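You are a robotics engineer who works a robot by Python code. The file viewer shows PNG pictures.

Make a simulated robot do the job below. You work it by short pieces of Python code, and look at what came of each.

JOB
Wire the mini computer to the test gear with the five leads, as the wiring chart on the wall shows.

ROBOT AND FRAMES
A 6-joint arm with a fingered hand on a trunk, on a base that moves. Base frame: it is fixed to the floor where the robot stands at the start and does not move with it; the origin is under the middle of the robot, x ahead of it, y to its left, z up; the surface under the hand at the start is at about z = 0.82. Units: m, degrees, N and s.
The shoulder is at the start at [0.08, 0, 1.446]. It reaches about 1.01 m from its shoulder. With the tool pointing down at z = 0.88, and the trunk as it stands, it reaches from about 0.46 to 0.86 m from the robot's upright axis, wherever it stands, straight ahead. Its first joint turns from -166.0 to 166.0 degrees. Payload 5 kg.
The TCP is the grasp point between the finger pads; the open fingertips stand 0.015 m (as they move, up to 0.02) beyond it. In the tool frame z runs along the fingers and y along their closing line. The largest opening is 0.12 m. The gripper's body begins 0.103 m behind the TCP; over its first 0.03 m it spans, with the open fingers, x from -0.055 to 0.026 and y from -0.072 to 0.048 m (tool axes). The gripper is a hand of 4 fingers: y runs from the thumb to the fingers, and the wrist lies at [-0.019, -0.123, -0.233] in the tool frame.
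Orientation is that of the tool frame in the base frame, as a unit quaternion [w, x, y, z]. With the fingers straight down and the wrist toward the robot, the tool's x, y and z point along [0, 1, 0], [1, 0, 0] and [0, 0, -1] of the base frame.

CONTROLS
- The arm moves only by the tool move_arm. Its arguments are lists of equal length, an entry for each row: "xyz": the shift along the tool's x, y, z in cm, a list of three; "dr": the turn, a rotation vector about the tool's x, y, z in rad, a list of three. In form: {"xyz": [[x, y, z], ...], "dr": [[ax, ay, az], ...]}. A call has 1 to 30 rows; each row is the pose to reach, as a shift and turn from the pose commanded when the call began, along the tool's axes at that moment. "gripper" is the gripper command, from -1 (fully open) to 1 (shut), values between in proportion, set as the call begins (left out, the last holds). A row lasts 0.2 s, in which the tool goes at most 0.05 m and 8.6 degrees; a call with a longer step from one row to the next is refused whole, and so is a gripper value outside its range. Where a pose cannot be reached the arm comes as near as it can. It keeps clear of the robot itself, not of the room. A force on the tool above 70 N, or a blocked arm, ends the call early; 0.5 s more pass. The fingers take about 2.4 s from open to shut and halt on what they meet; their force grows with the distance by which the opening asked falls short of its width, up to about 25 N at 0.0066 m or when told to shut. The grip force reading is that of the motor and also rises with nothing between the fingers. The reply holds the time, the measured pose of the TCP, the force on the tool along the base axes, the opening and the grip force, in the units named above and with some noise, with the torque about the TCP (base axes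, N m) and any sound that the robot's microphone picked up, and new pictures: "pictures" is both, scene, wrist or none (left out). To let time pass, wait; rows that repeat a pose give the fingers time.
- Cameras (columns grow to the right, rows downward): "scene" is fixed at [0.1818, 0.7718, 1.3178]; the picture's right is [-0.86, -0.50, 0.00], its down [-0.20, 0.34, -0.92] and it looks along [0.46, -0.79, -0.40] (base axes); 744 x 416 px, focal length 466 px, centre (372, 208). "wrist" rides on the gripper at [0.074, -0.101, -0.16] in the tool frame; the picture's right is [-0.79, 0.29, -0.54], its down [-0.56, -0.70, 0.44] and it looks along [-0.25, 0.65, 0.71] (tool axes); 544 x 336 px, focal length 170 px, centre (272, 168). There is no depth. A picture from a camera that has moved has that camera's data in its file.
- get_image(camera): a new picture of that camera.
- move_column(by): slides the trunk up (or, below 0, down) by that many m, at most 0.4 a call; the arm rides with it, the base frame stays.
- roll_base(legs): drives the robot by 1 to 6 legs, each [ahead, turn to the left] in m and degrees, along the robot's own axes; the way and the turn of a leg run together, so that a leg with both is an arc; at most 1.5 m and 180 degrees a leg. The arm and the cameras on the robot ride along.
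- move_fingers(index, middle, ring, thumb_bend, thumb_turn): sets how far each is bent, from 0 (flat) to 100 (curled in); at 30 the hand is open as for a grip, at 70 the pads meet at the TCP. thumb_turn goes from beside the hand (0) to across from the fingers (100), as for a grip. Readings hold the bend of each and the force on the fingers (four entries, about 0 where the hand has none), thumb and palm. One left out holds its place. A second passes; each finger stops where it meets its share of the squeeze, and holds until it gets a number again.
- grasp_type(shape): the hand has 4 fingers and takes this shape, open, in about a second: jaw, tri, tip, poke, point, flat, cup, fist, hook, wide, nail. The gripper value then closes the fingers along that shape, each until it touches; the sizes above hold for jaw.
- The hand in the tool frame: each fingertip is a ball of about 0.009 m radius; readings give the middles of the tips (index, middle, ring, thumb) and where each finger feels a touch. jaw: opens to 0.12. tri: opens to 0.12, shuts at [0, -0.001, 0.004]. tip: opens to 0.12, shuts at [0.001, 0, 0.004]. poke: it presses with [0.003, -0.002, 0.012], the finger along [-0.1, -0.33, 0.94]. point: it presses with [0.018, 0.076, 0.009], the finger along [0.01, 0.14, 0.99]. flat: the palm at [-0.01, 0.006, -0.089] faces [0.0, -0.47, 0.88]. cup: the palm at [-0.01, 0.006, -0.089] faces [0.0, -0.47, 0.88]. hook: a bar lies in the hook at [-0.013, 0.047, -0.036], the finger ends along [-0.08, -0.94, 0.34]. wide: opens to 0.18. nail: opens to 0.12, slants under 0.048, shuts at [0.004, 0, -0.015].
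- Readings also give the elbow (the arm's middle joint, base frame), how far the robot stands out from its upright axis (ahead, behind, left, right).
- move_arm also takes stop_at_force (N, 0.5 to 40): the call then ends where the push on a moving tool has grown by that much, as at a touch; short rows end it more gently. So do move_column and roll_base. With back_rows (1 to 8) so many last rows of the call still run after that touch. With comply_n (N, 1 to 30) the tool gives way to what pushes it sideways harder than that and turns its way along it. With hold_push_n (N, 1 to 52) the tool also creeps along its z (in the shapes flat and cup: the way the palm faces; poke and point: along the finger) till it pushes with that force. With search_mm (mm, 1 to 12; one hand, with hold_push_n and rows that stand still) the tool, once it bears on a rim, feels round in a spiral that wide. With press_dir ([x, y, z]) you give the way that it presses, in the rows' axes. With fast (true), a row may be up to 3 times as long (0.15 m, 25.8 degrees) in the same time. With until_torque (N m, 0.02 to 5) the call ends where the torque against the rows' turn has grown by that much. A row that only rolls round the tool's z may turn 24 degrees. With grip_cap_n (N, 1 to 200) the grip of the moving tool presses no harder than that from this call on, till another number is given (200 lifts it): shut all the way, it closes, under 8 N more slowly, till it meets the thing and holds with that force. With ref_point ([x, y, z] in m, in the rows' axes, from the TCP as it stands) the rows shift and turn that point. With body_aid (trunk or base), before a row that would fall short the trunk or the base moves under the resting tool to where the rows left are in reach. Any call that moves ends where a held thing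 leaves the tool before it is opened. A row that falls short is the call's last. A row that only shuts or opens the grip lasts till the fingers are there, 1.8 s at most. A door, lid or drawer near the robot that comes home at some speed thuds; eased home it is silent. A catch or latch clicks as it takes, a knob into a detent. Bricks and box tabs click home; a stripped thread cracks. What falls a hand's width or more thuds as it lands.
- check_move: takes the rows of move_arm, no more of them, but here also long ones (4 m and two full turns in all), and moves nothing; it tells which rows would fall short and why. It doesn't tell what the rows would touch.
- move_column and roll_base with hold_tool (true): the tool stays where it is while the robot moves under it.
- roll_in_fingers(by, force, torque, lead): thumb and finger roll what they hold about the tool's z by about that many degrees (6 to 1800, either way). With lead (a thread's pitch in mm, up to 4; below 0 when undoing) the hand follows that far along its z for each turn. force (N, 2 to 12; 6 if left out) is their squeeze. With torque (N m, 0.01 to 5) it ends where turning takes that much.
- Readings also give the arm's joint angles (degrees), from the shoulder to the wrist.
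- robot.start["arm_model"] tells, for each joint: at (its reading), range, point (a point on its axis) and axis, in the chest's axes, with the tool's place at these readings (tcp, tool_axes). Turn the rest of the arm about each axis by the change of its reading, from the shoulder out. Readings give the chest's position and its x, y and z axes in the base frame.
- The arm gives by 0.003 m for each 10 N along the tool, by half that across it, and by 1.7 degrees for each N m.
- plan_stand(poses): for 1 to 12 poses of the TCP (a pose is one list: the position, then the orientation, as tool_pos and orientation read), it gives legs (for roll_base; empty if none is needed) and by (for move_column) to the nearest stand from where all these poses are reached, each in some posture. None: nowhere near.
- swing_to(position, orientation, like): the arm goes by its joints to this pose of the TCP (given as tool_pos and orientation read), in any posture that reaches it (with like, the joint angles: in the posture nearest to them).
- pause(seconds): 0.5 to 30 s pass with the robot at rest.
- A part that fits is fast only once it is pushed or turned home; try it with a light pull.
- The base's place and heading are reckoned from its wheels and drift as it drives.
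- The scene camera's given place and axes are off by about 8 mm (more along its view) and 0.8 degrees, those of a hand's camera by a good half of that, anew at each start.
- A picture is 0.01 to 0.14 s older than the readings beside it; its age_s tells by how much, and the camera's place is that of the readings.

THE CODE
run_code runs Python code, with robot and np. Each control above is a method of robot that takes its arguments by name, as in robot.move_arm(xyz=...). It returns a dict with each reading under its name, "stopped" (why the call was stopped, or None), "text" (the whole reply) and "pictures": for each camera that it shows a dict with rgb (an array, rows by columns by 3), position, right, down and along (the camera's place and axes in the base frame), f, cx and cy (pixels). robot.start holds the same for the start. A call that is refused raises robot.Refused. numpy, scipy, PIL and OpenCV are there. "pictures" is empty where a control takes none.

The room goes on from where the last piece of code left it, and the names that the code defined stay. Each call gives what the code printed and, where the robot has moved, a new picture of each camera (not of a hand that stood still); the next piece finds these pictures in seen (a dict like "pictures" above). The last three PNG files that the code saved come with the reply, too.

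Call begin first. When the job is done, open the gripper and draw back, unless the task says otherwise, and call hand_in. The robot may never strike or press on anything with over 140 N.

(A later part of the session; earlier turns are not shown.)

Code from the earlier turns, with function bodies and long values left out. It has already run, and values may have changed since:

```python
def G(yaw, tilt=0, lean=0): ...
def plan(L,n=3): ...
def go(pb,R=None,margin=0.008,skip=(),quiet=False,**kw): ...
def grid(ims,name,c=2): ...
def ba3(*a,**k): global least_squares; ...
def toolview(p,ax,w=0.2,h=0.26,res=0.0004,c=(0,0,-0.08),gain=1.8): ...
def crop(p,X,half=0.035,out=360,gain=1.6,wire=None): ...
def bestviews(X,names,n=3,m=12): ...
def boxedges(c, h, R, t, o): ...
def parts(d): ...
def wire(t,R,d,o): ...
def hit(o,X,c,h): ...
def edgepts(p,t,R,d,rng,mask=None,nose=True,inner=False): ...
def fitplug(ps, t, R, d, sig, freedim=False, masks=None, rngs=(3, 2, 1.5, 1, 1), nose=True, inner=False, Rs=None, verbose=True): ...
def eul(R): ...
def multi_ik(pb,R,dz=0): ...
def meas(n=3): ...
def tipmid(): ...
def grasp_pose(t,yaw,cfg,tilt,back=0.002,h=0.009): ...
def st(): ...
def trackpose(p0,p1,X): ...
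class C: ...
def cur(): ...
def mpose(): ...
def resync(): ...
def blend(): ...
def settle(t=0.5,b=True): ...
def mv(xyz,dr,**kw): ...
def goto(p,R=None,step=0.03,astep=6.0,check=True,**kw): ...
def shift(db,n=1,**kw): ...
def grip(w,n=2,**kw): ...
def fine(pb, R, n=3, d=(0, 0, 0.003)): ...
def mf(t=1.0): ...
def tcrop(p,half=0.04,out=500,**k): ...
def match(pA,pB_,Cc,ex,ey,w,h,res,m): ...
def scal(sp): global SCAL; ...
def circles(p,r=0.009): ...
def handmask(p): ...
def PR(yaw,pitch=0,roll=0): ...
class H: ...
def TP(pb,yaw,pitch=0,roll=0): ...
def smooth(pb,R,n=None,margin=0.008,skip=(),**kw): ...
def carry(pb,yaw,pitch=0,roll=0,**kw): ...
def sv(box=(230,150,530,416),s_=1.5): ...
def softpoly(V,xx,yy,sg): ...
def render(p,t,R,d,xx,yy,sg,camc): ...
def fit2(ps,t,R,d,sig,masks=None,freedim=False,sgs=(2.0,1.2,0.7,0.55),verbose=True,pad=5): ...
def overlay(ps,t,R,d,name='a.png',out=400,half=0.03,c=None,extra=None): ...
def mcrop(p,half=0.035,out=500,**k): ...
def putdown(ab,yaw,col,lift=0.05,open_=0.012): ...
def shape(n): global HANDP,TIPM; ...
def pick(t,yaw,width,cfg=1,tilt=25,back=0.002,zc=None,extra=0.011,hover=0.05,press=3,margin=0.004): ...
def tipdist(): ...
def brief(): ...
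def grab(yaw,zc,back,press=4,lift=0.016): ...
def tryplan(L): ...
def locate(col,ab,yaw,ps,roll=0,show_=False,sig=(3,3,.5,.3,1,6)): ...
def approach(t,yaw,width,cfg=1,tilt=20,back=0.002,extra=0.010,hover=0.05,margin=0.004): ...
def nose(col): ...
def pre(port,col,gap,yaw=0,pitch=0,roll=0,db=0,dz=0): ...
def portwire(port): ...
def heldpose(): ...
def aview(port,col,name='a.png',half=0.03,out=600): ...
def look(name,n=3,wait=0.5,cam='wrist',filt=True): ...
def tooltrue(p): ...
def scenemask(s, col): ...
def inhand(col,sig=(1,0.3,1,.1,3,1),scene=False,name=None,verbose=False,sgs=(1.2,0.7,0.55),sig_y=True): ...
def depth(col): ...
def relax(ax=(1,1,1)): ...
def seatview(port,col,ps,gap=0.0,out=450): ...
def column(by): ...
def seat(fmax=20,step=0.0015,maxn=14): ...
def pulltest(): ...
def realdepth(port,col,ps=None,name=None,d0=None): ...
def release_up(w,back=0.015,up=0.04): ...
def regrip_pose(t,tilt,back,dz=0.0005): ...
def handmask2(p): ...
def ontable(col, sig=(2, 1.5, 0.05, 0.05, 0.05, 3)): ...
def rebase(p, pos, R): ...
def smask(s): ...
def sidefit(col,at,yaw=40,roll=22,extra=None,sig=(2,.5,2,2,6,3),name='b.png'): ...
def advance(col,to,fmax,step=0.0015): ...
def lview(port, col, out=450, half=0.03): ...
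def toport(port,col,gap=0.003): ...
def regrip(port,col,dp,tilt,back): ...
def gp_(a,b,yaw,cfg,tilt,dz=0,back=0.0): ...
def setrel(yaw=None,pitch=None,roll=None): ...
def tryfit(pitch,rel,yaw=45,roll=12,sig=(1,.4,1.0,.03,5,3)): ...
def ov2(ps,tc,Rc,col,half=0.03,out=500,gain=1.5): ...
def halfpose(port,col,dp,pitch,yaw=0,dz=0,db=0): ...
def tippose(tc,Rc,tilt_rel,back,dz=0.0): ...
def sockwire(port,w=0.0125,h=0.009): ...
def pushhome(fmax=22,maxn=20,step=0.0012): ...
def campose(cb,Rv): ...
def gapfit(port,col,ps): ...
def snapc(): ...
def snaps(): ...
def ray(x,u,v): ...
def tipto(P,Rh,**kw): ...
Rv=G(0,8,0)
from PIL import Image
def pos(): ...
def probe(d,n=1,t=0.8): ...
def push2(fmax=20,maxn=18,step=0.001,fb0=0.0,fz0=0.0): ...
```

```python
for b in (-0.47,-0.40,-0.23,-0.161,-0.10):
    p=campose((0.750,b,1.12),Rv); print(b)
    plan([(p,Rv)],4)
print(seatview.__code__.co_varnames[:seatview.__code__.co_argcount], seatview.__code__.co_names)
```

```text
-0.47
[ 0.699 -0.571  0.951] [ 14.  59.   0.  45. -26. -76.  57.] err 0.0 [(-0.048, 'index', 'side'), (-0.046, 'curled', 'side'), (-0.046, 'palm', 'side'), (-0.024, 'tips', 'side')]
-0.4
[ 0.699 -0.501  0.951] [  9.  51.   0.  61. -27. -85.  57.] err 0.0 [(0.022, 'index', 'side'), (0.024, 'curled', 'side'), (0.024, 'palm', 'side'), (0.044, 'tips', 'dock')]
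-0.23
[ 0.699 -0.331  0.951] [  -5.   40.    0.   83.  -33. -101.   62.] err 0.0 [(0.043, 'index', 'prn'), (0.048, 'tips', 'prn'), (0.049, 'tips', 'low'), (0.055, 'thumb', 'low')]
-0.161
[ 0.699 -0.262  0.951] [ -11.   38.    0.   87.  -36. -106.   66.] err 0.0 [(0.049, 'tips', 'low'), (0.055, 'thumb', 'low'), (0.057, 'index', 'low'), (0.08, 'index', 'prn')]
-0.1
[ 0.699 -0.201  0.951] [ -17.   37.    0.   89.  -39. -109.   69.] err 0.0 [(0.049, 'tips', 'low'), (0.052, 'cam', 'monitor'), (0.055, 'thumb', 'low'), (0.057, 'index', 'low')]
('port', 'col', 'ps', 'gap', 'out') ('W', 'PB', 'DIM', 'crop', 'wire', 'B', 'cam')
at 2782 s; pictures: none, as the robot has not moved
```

```python
go(campose((0.750,-0.11,1.12),Rv),Rv,quiet=True); settle()
pA=look('fa',4)
cs=gapfit('dc','R',[pA])+gapfit('vid','K',[pA])
go(campose((0.750,-0.161,1.12),Rv),Rv,quiet=True); settle()
pB_=look('fb',4)
cs+=gapfit('lan','Y',[pB_])
go(campose((0.750,-0.215,1.12),Rv),Rv,quiet=True); settle()
pC=look('fc',4)
cs+=gapfit('u1','B',[pC])+gapfit('u2','W',[pC])
go(campose((0.750,-0.385,1.12),Rv),Rv,quiet=True); settle()
pD=look('fd',4)
cs+=gapfit('hub','Y',[pD])+gapfit('prn','W',[pD])+gapfit('dock','B',[pD])
grid(cs,'final8.png',4)
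```

```text
dc R dx [ 1.22  0.64 -0.04] [-0.5 -0.  -0. ]
vid K dx [2.03 1.54 0.14] [-4.  0.  0.]
lan Y dx [ 0.49  0.96 -0.01] [1.9 0.  0. ]
u1 B dx [2.41 0.22 0.03] [ 3.5  0.  -0. ]
u2 W dx [-0.65  0.88 -0.04] [ 2.9 -0.   0. ]
code37:49: RuntimeWarning: Mean of empty slice.
  u=(xx-xx.mean())/20;v=(yy-yy.mean())/20
numpy/_core/_methods.py:144: RuntimeWarning: invalid value encountered in scalar divide
  ret = ret.dtype.type(ret / rcount)
code37:69: RuntimeWarning: divide by zero encountered in scalar divide
  dx=np.linalg.lstsq(J,-r,rcond=None)[0];dx*=min(1,2.5/np.abs(dx[:3]).max(),8/np.abs(dx[3:6]).max())
hub Y dx [0. 0. 0.] [0. 0. 0.]
prn W dx [-0.5   0.92 -0.07] [-1.9 -0.  -0. ]
dock B dx [ 0.15  1.99 -0.01] [-2. -0.  0.]
at 2790 s; pictures: scene, wrist, final8.png
```

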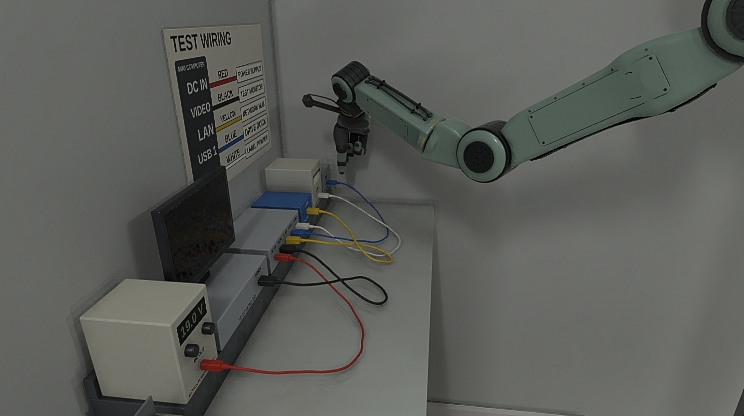

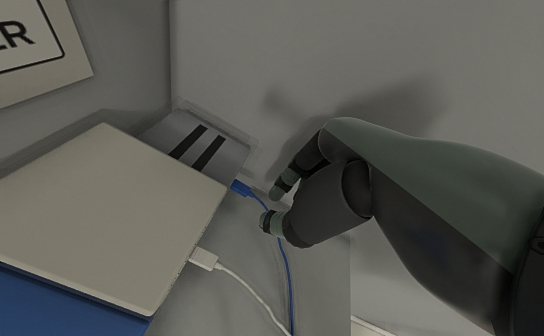

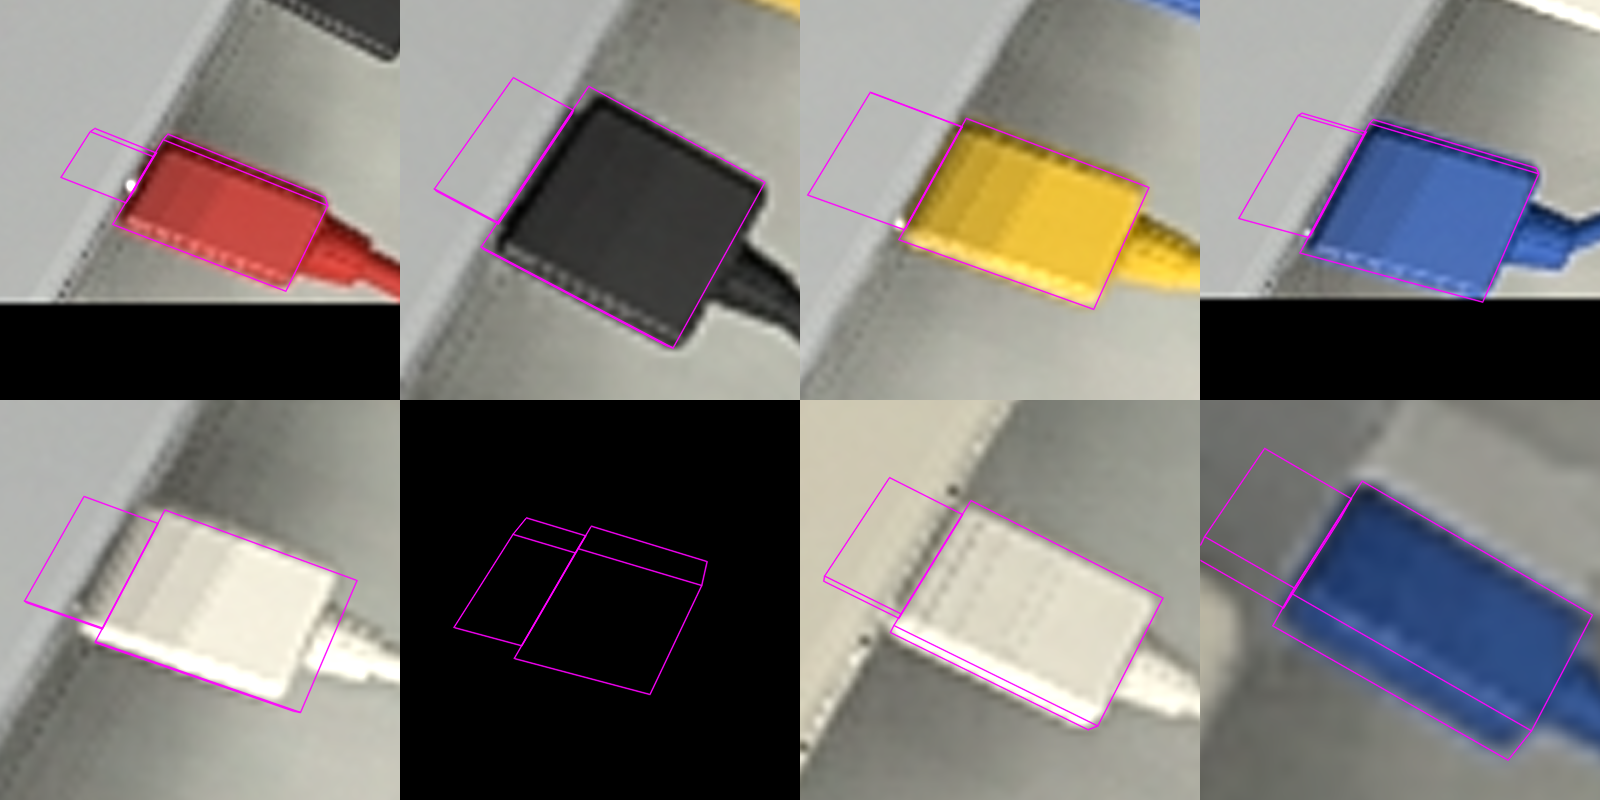

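```python
go(campose((0.750,-0.31,1.12),Rv),Rv,quiet=True); settle()
pE=look('fe',4)
cs2=gapfit('hub','Y',[pE])
Rv2=G(0,20,0)
for b in (-0.15,0.005,0.21):
    for RR in (Rv2,):
        p=campose((0.740,b,1.14),RR); print(b)
        plan([(p,RR)],4)
```

```text
hub Y dx [-0.2  -0.68 -0.  ] [ 1.3 -0.1 -0. ]
-0.15
[ 0.725 -0.251  0.964] [-12.  35.   0.  92. -33. -99.  73.] err 0.0 [(0.037, 'tips', 'low'), (0.047, 'thumb', 'low'), (0.052, 'index', 'low'), (0.079, 'curled', 'low')]
0.005
[ 0.725 -0.096  0.964] [ -28.   35.    0.   93.  -41. -107.   83.] err 0.0 [(0.037, 'tips', 'low'), (0.047, 'thumb', 'low'), (0.052, 'index', 'low'), (0.058, 'cam', 'monitor')]
0.21
[0.725 0.109 0.964] [ -47.   42.    0.   79.  -46. -113.  100.] err 0.0 [(0.027, 'thumb', 'psu'), (0.032, 'tips', 'psu'), (0.037, 'thumb', 'knobR'), (0.037, 'tips', 'low')]
at 2792 s; pictures: scene, wrist
```

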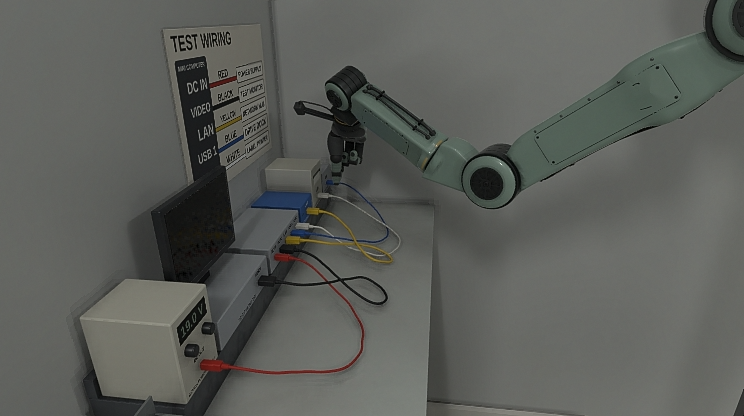

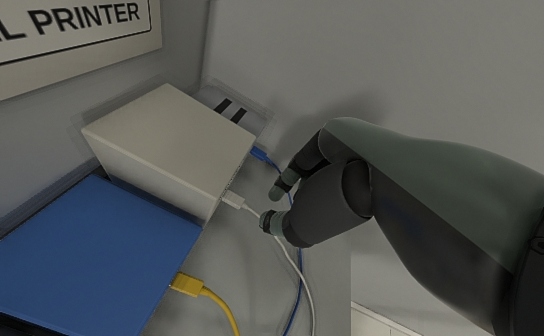

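```python
go(campose((0.725,-0.25,1.14),Rv2),Rv2,quiet=True)
go(campose((0.735,0.02,1.14),Rv2),Rv2); settle()
pF=look('ff',4)
cs2+=gapfit('mon','K',[pF])
p=campose((0.715,0.20,1.14),G(0,24,0)); plan([(p,G(0,24,0))],6)
grid(cs2,'final2.png',2)
```

```text
t 2796.0 pB [ 0.7192 -0.0822  0.9629] F [-0.1  0.5 -0.2] T [0.03 0.02 0.01] w 0.0137 gf 0.1 ff [0.0, 0.0, 0.0, 0.0, 0.1, 0.0] q [-29.5, 33.7, 0.0, 94.1, -41.7, -107.6, 84.2] elbB [0.333 0.005 0.998] stop None
mon K dx [ 0.57 -0.8   0.04] [ 2.2 -0.  -0. ]
[0.712 0.099 0.964] [ -48.   37.    0.   86.  -47. -112.  101.] err 0.0 [(0.044, 'thumb', 'psu'), (0.045, 'tips', 'low'), (0.048, 'tips', 'psu'), (0.05, 'thumb', 'knobR'), (0.053, 'tips', 'knobR'), (0.054, 'thumb', 'low')]
at 2797 s; pictures: scene, wrist, final2.png
```

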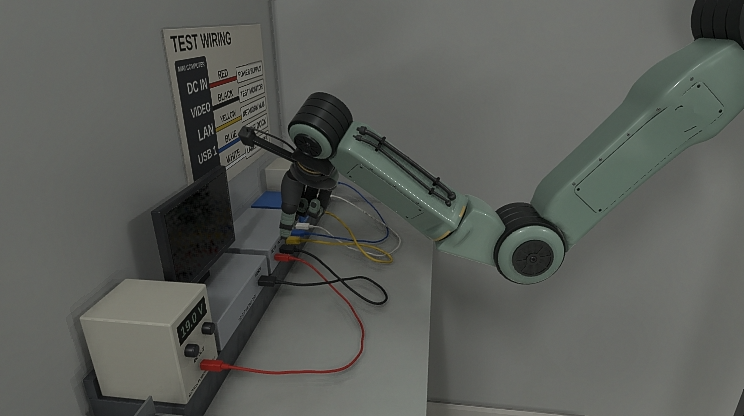

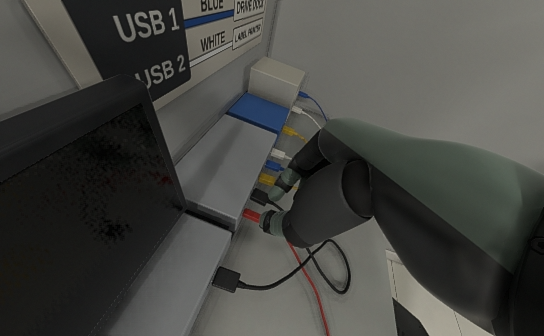

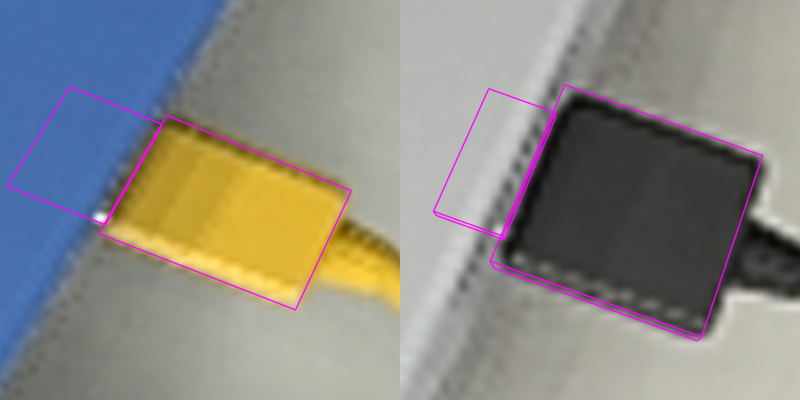

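```python
R3=G(0,24,0)
go(campose((0.715,0.20,1.14),R3),R3); settle()
pG=look('fg',4)
c3=gapfit('psu','R',[pG]); grid(c3,'final3.png',1)
for tgt in [((0.62,-0.05,1.05),G(0,35,0)),((0.58,-0.15,1.05),G(0,35,0))]:
    plan([(np.array(tgt[0]),tgt[1])],6)
```

```text
t 2798.9 pB [0.7134 0.1011 0.9681] F [-0.2 -0.2  0.1] T [-0.    0.02 -0.01] w 0.0137 gf 0.0 ff [0.2, 0.0, 0.0, 0.0, 0.1, 0.0] q [-47.7, 38.0, 0.0, 85.6, -47.6, -112.3, 100.3] elbB [0.325 0.091 1.018] stop None
resync [0.0004 0.0012 0.0046]
psu R dx [ 0.34 -0.16 -0.01] [0.8 0.  0. ]
[ 0.62 -0.05  1.05] [ -37.   24.    0.  125.  -50. -114.   81.] err 0.0 [(0.16, 'arm', 'table'), (0.171, 'tips', 'low'), (0.174, 'tips', 'monitor'), (0.18, 'thumb', 'monitor'), (0.181, 'index', 'monitor'), (0.181, 'thumb', 'low')]
[ 0.58 -0.15  1.05] [ -22.   19.    0.  135.  -41. -113.   72.] err 0.0 [(0.172, 'arm', 'table'), (0.202, 'tips', 'low'), (0.211, 'thumb', 'low'), (0.216, 'index', 'low'), (0.217, 'tips', 'table'), (0.225, 'thumb', 'table')]
at 2800 s; pictures: scene, wrist, final3.png
```

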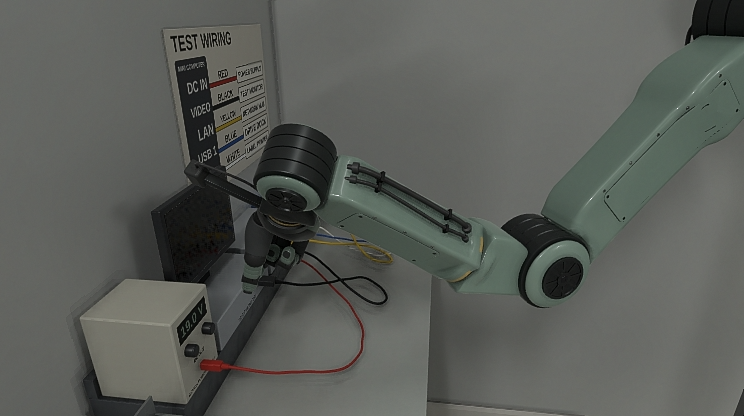

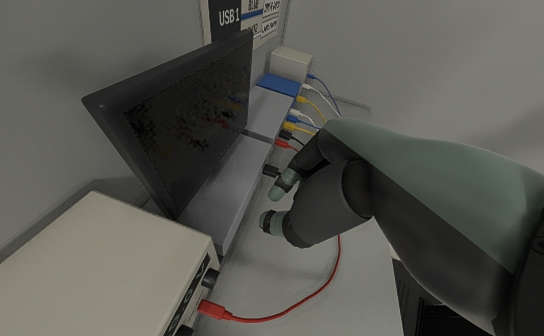

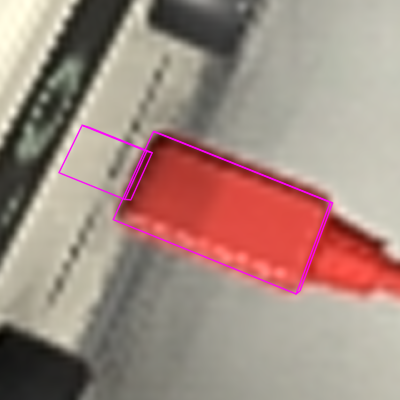

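```python
go(np.array([0.63,-0.10,1.0]),G(0,35,0)); settle()
column(0.12); settle()
r=robot.move_arm(xyz=[[0,0,0]]*10,dr=[[0,0,0]]*10,gripper=-1,pictures='both')
print(r['text'])
r=robot.pause(seconds=3)
ps=look('fs',4,cam='scene')
im=np.clip(np.array(ps['rgb'],dtype=float),0,255).astype(np.uint8)
Image.fromarray(im).crop((130,10,450,400)).resize((1120,1365),Image.LANCZOS).save('end.png')
```

```text
t 2801.9 pB [ 0.6331 -0.0978  0.9987] F [ 0.1 -0.6 -0.2] T [-0.01 -0.01  0.  ] w 0.0137 gf 0.0 ff [0.1, 0.1, 0.0, 0.0, 0.0, 0.0] q [-29.7, 18.6, 0.0, 122.0, -42.9, -105.6, 84.0] elbB [ 0.24  -0.008  0.939] stop None
resync [ 0.0034  0.0026 -0.0015]
trunk [-0.0003, -0.0004, 1.4349]
clock: 2812.3
tool_pos: [0.622, 0.1468, 1.118]
orientation: [-0.056, 0.937, 0.183, 0.293]
force: [-0.1, -1.4, 0.4]
mean force: [0.03, -0.09, 0.08]
wrist_torque: [-0.01, 0.02, 0.0]
gripper_width: 0.1102
finger_force: 0.1
shape: tip
bend: [31.0, 93.0, 95.0, 34.0, 98.0]
finger forces: [0.1, 0.1, 0.0, 0.1, 0.1, 0.0]
fingertips: [[-0.0003, 0.065, 0.0043], [-0.0111, -0.0038, -0.056], [-0.032, -0.0092, -0.0664], [-0.002, -0.0707, 0.0017]]
joint angles: [-29.8, 18.6, 0.0, 121.9, -43.1, -105.6, 84.2]
elbow: [0.224, 0.0798, 1.061]
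joints allow a turn about the tool's z of: [10.0, -180.0]
trunk travel left (down, up): [-0.714, 0.126]
robot x, y, heading: [0.0005, -0.0024, -0.1]
stands out: [0.663, 0.296, 0.338, 0.338]
chest position: [-0.0003, -0.0003, 1.4349]
chest axes: [[1.0, 0.0, 0.0], [0.0, 1.0, -0.0001], [0.0, 0.0001, 1.0]]
at 2816 s; pictures: scene, wrist, end.png
```

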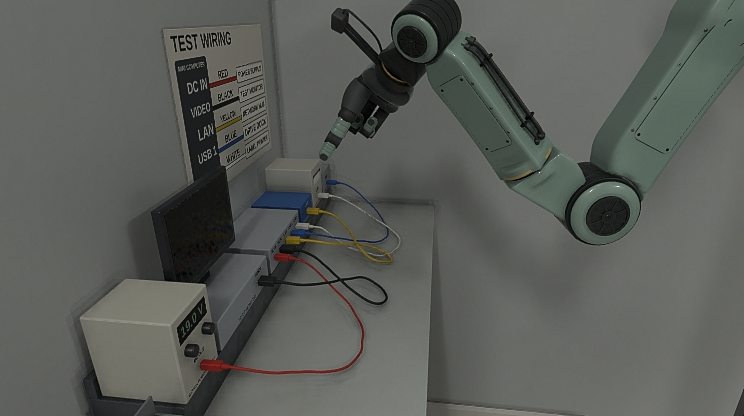

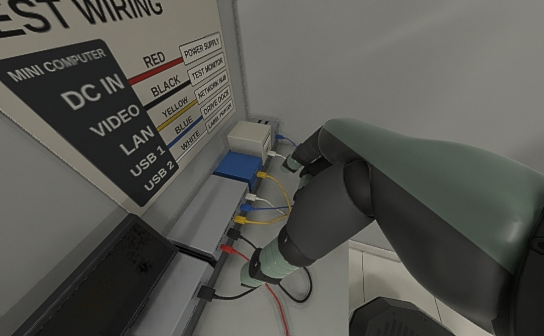

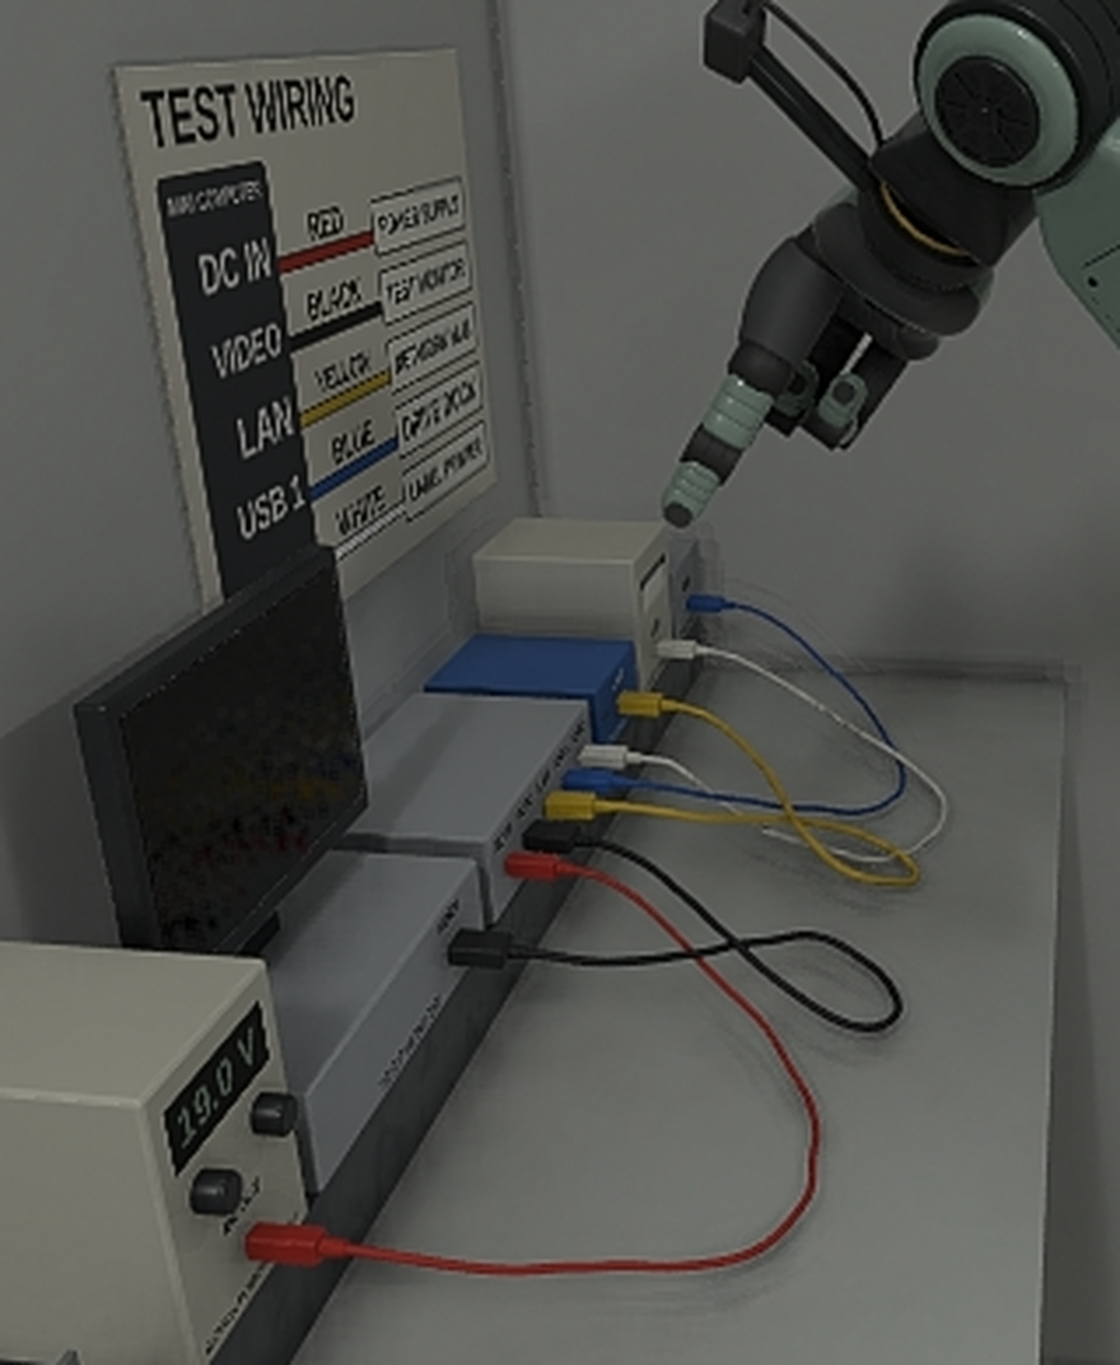

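Request:
hand_in()

```text
Handed in.
```

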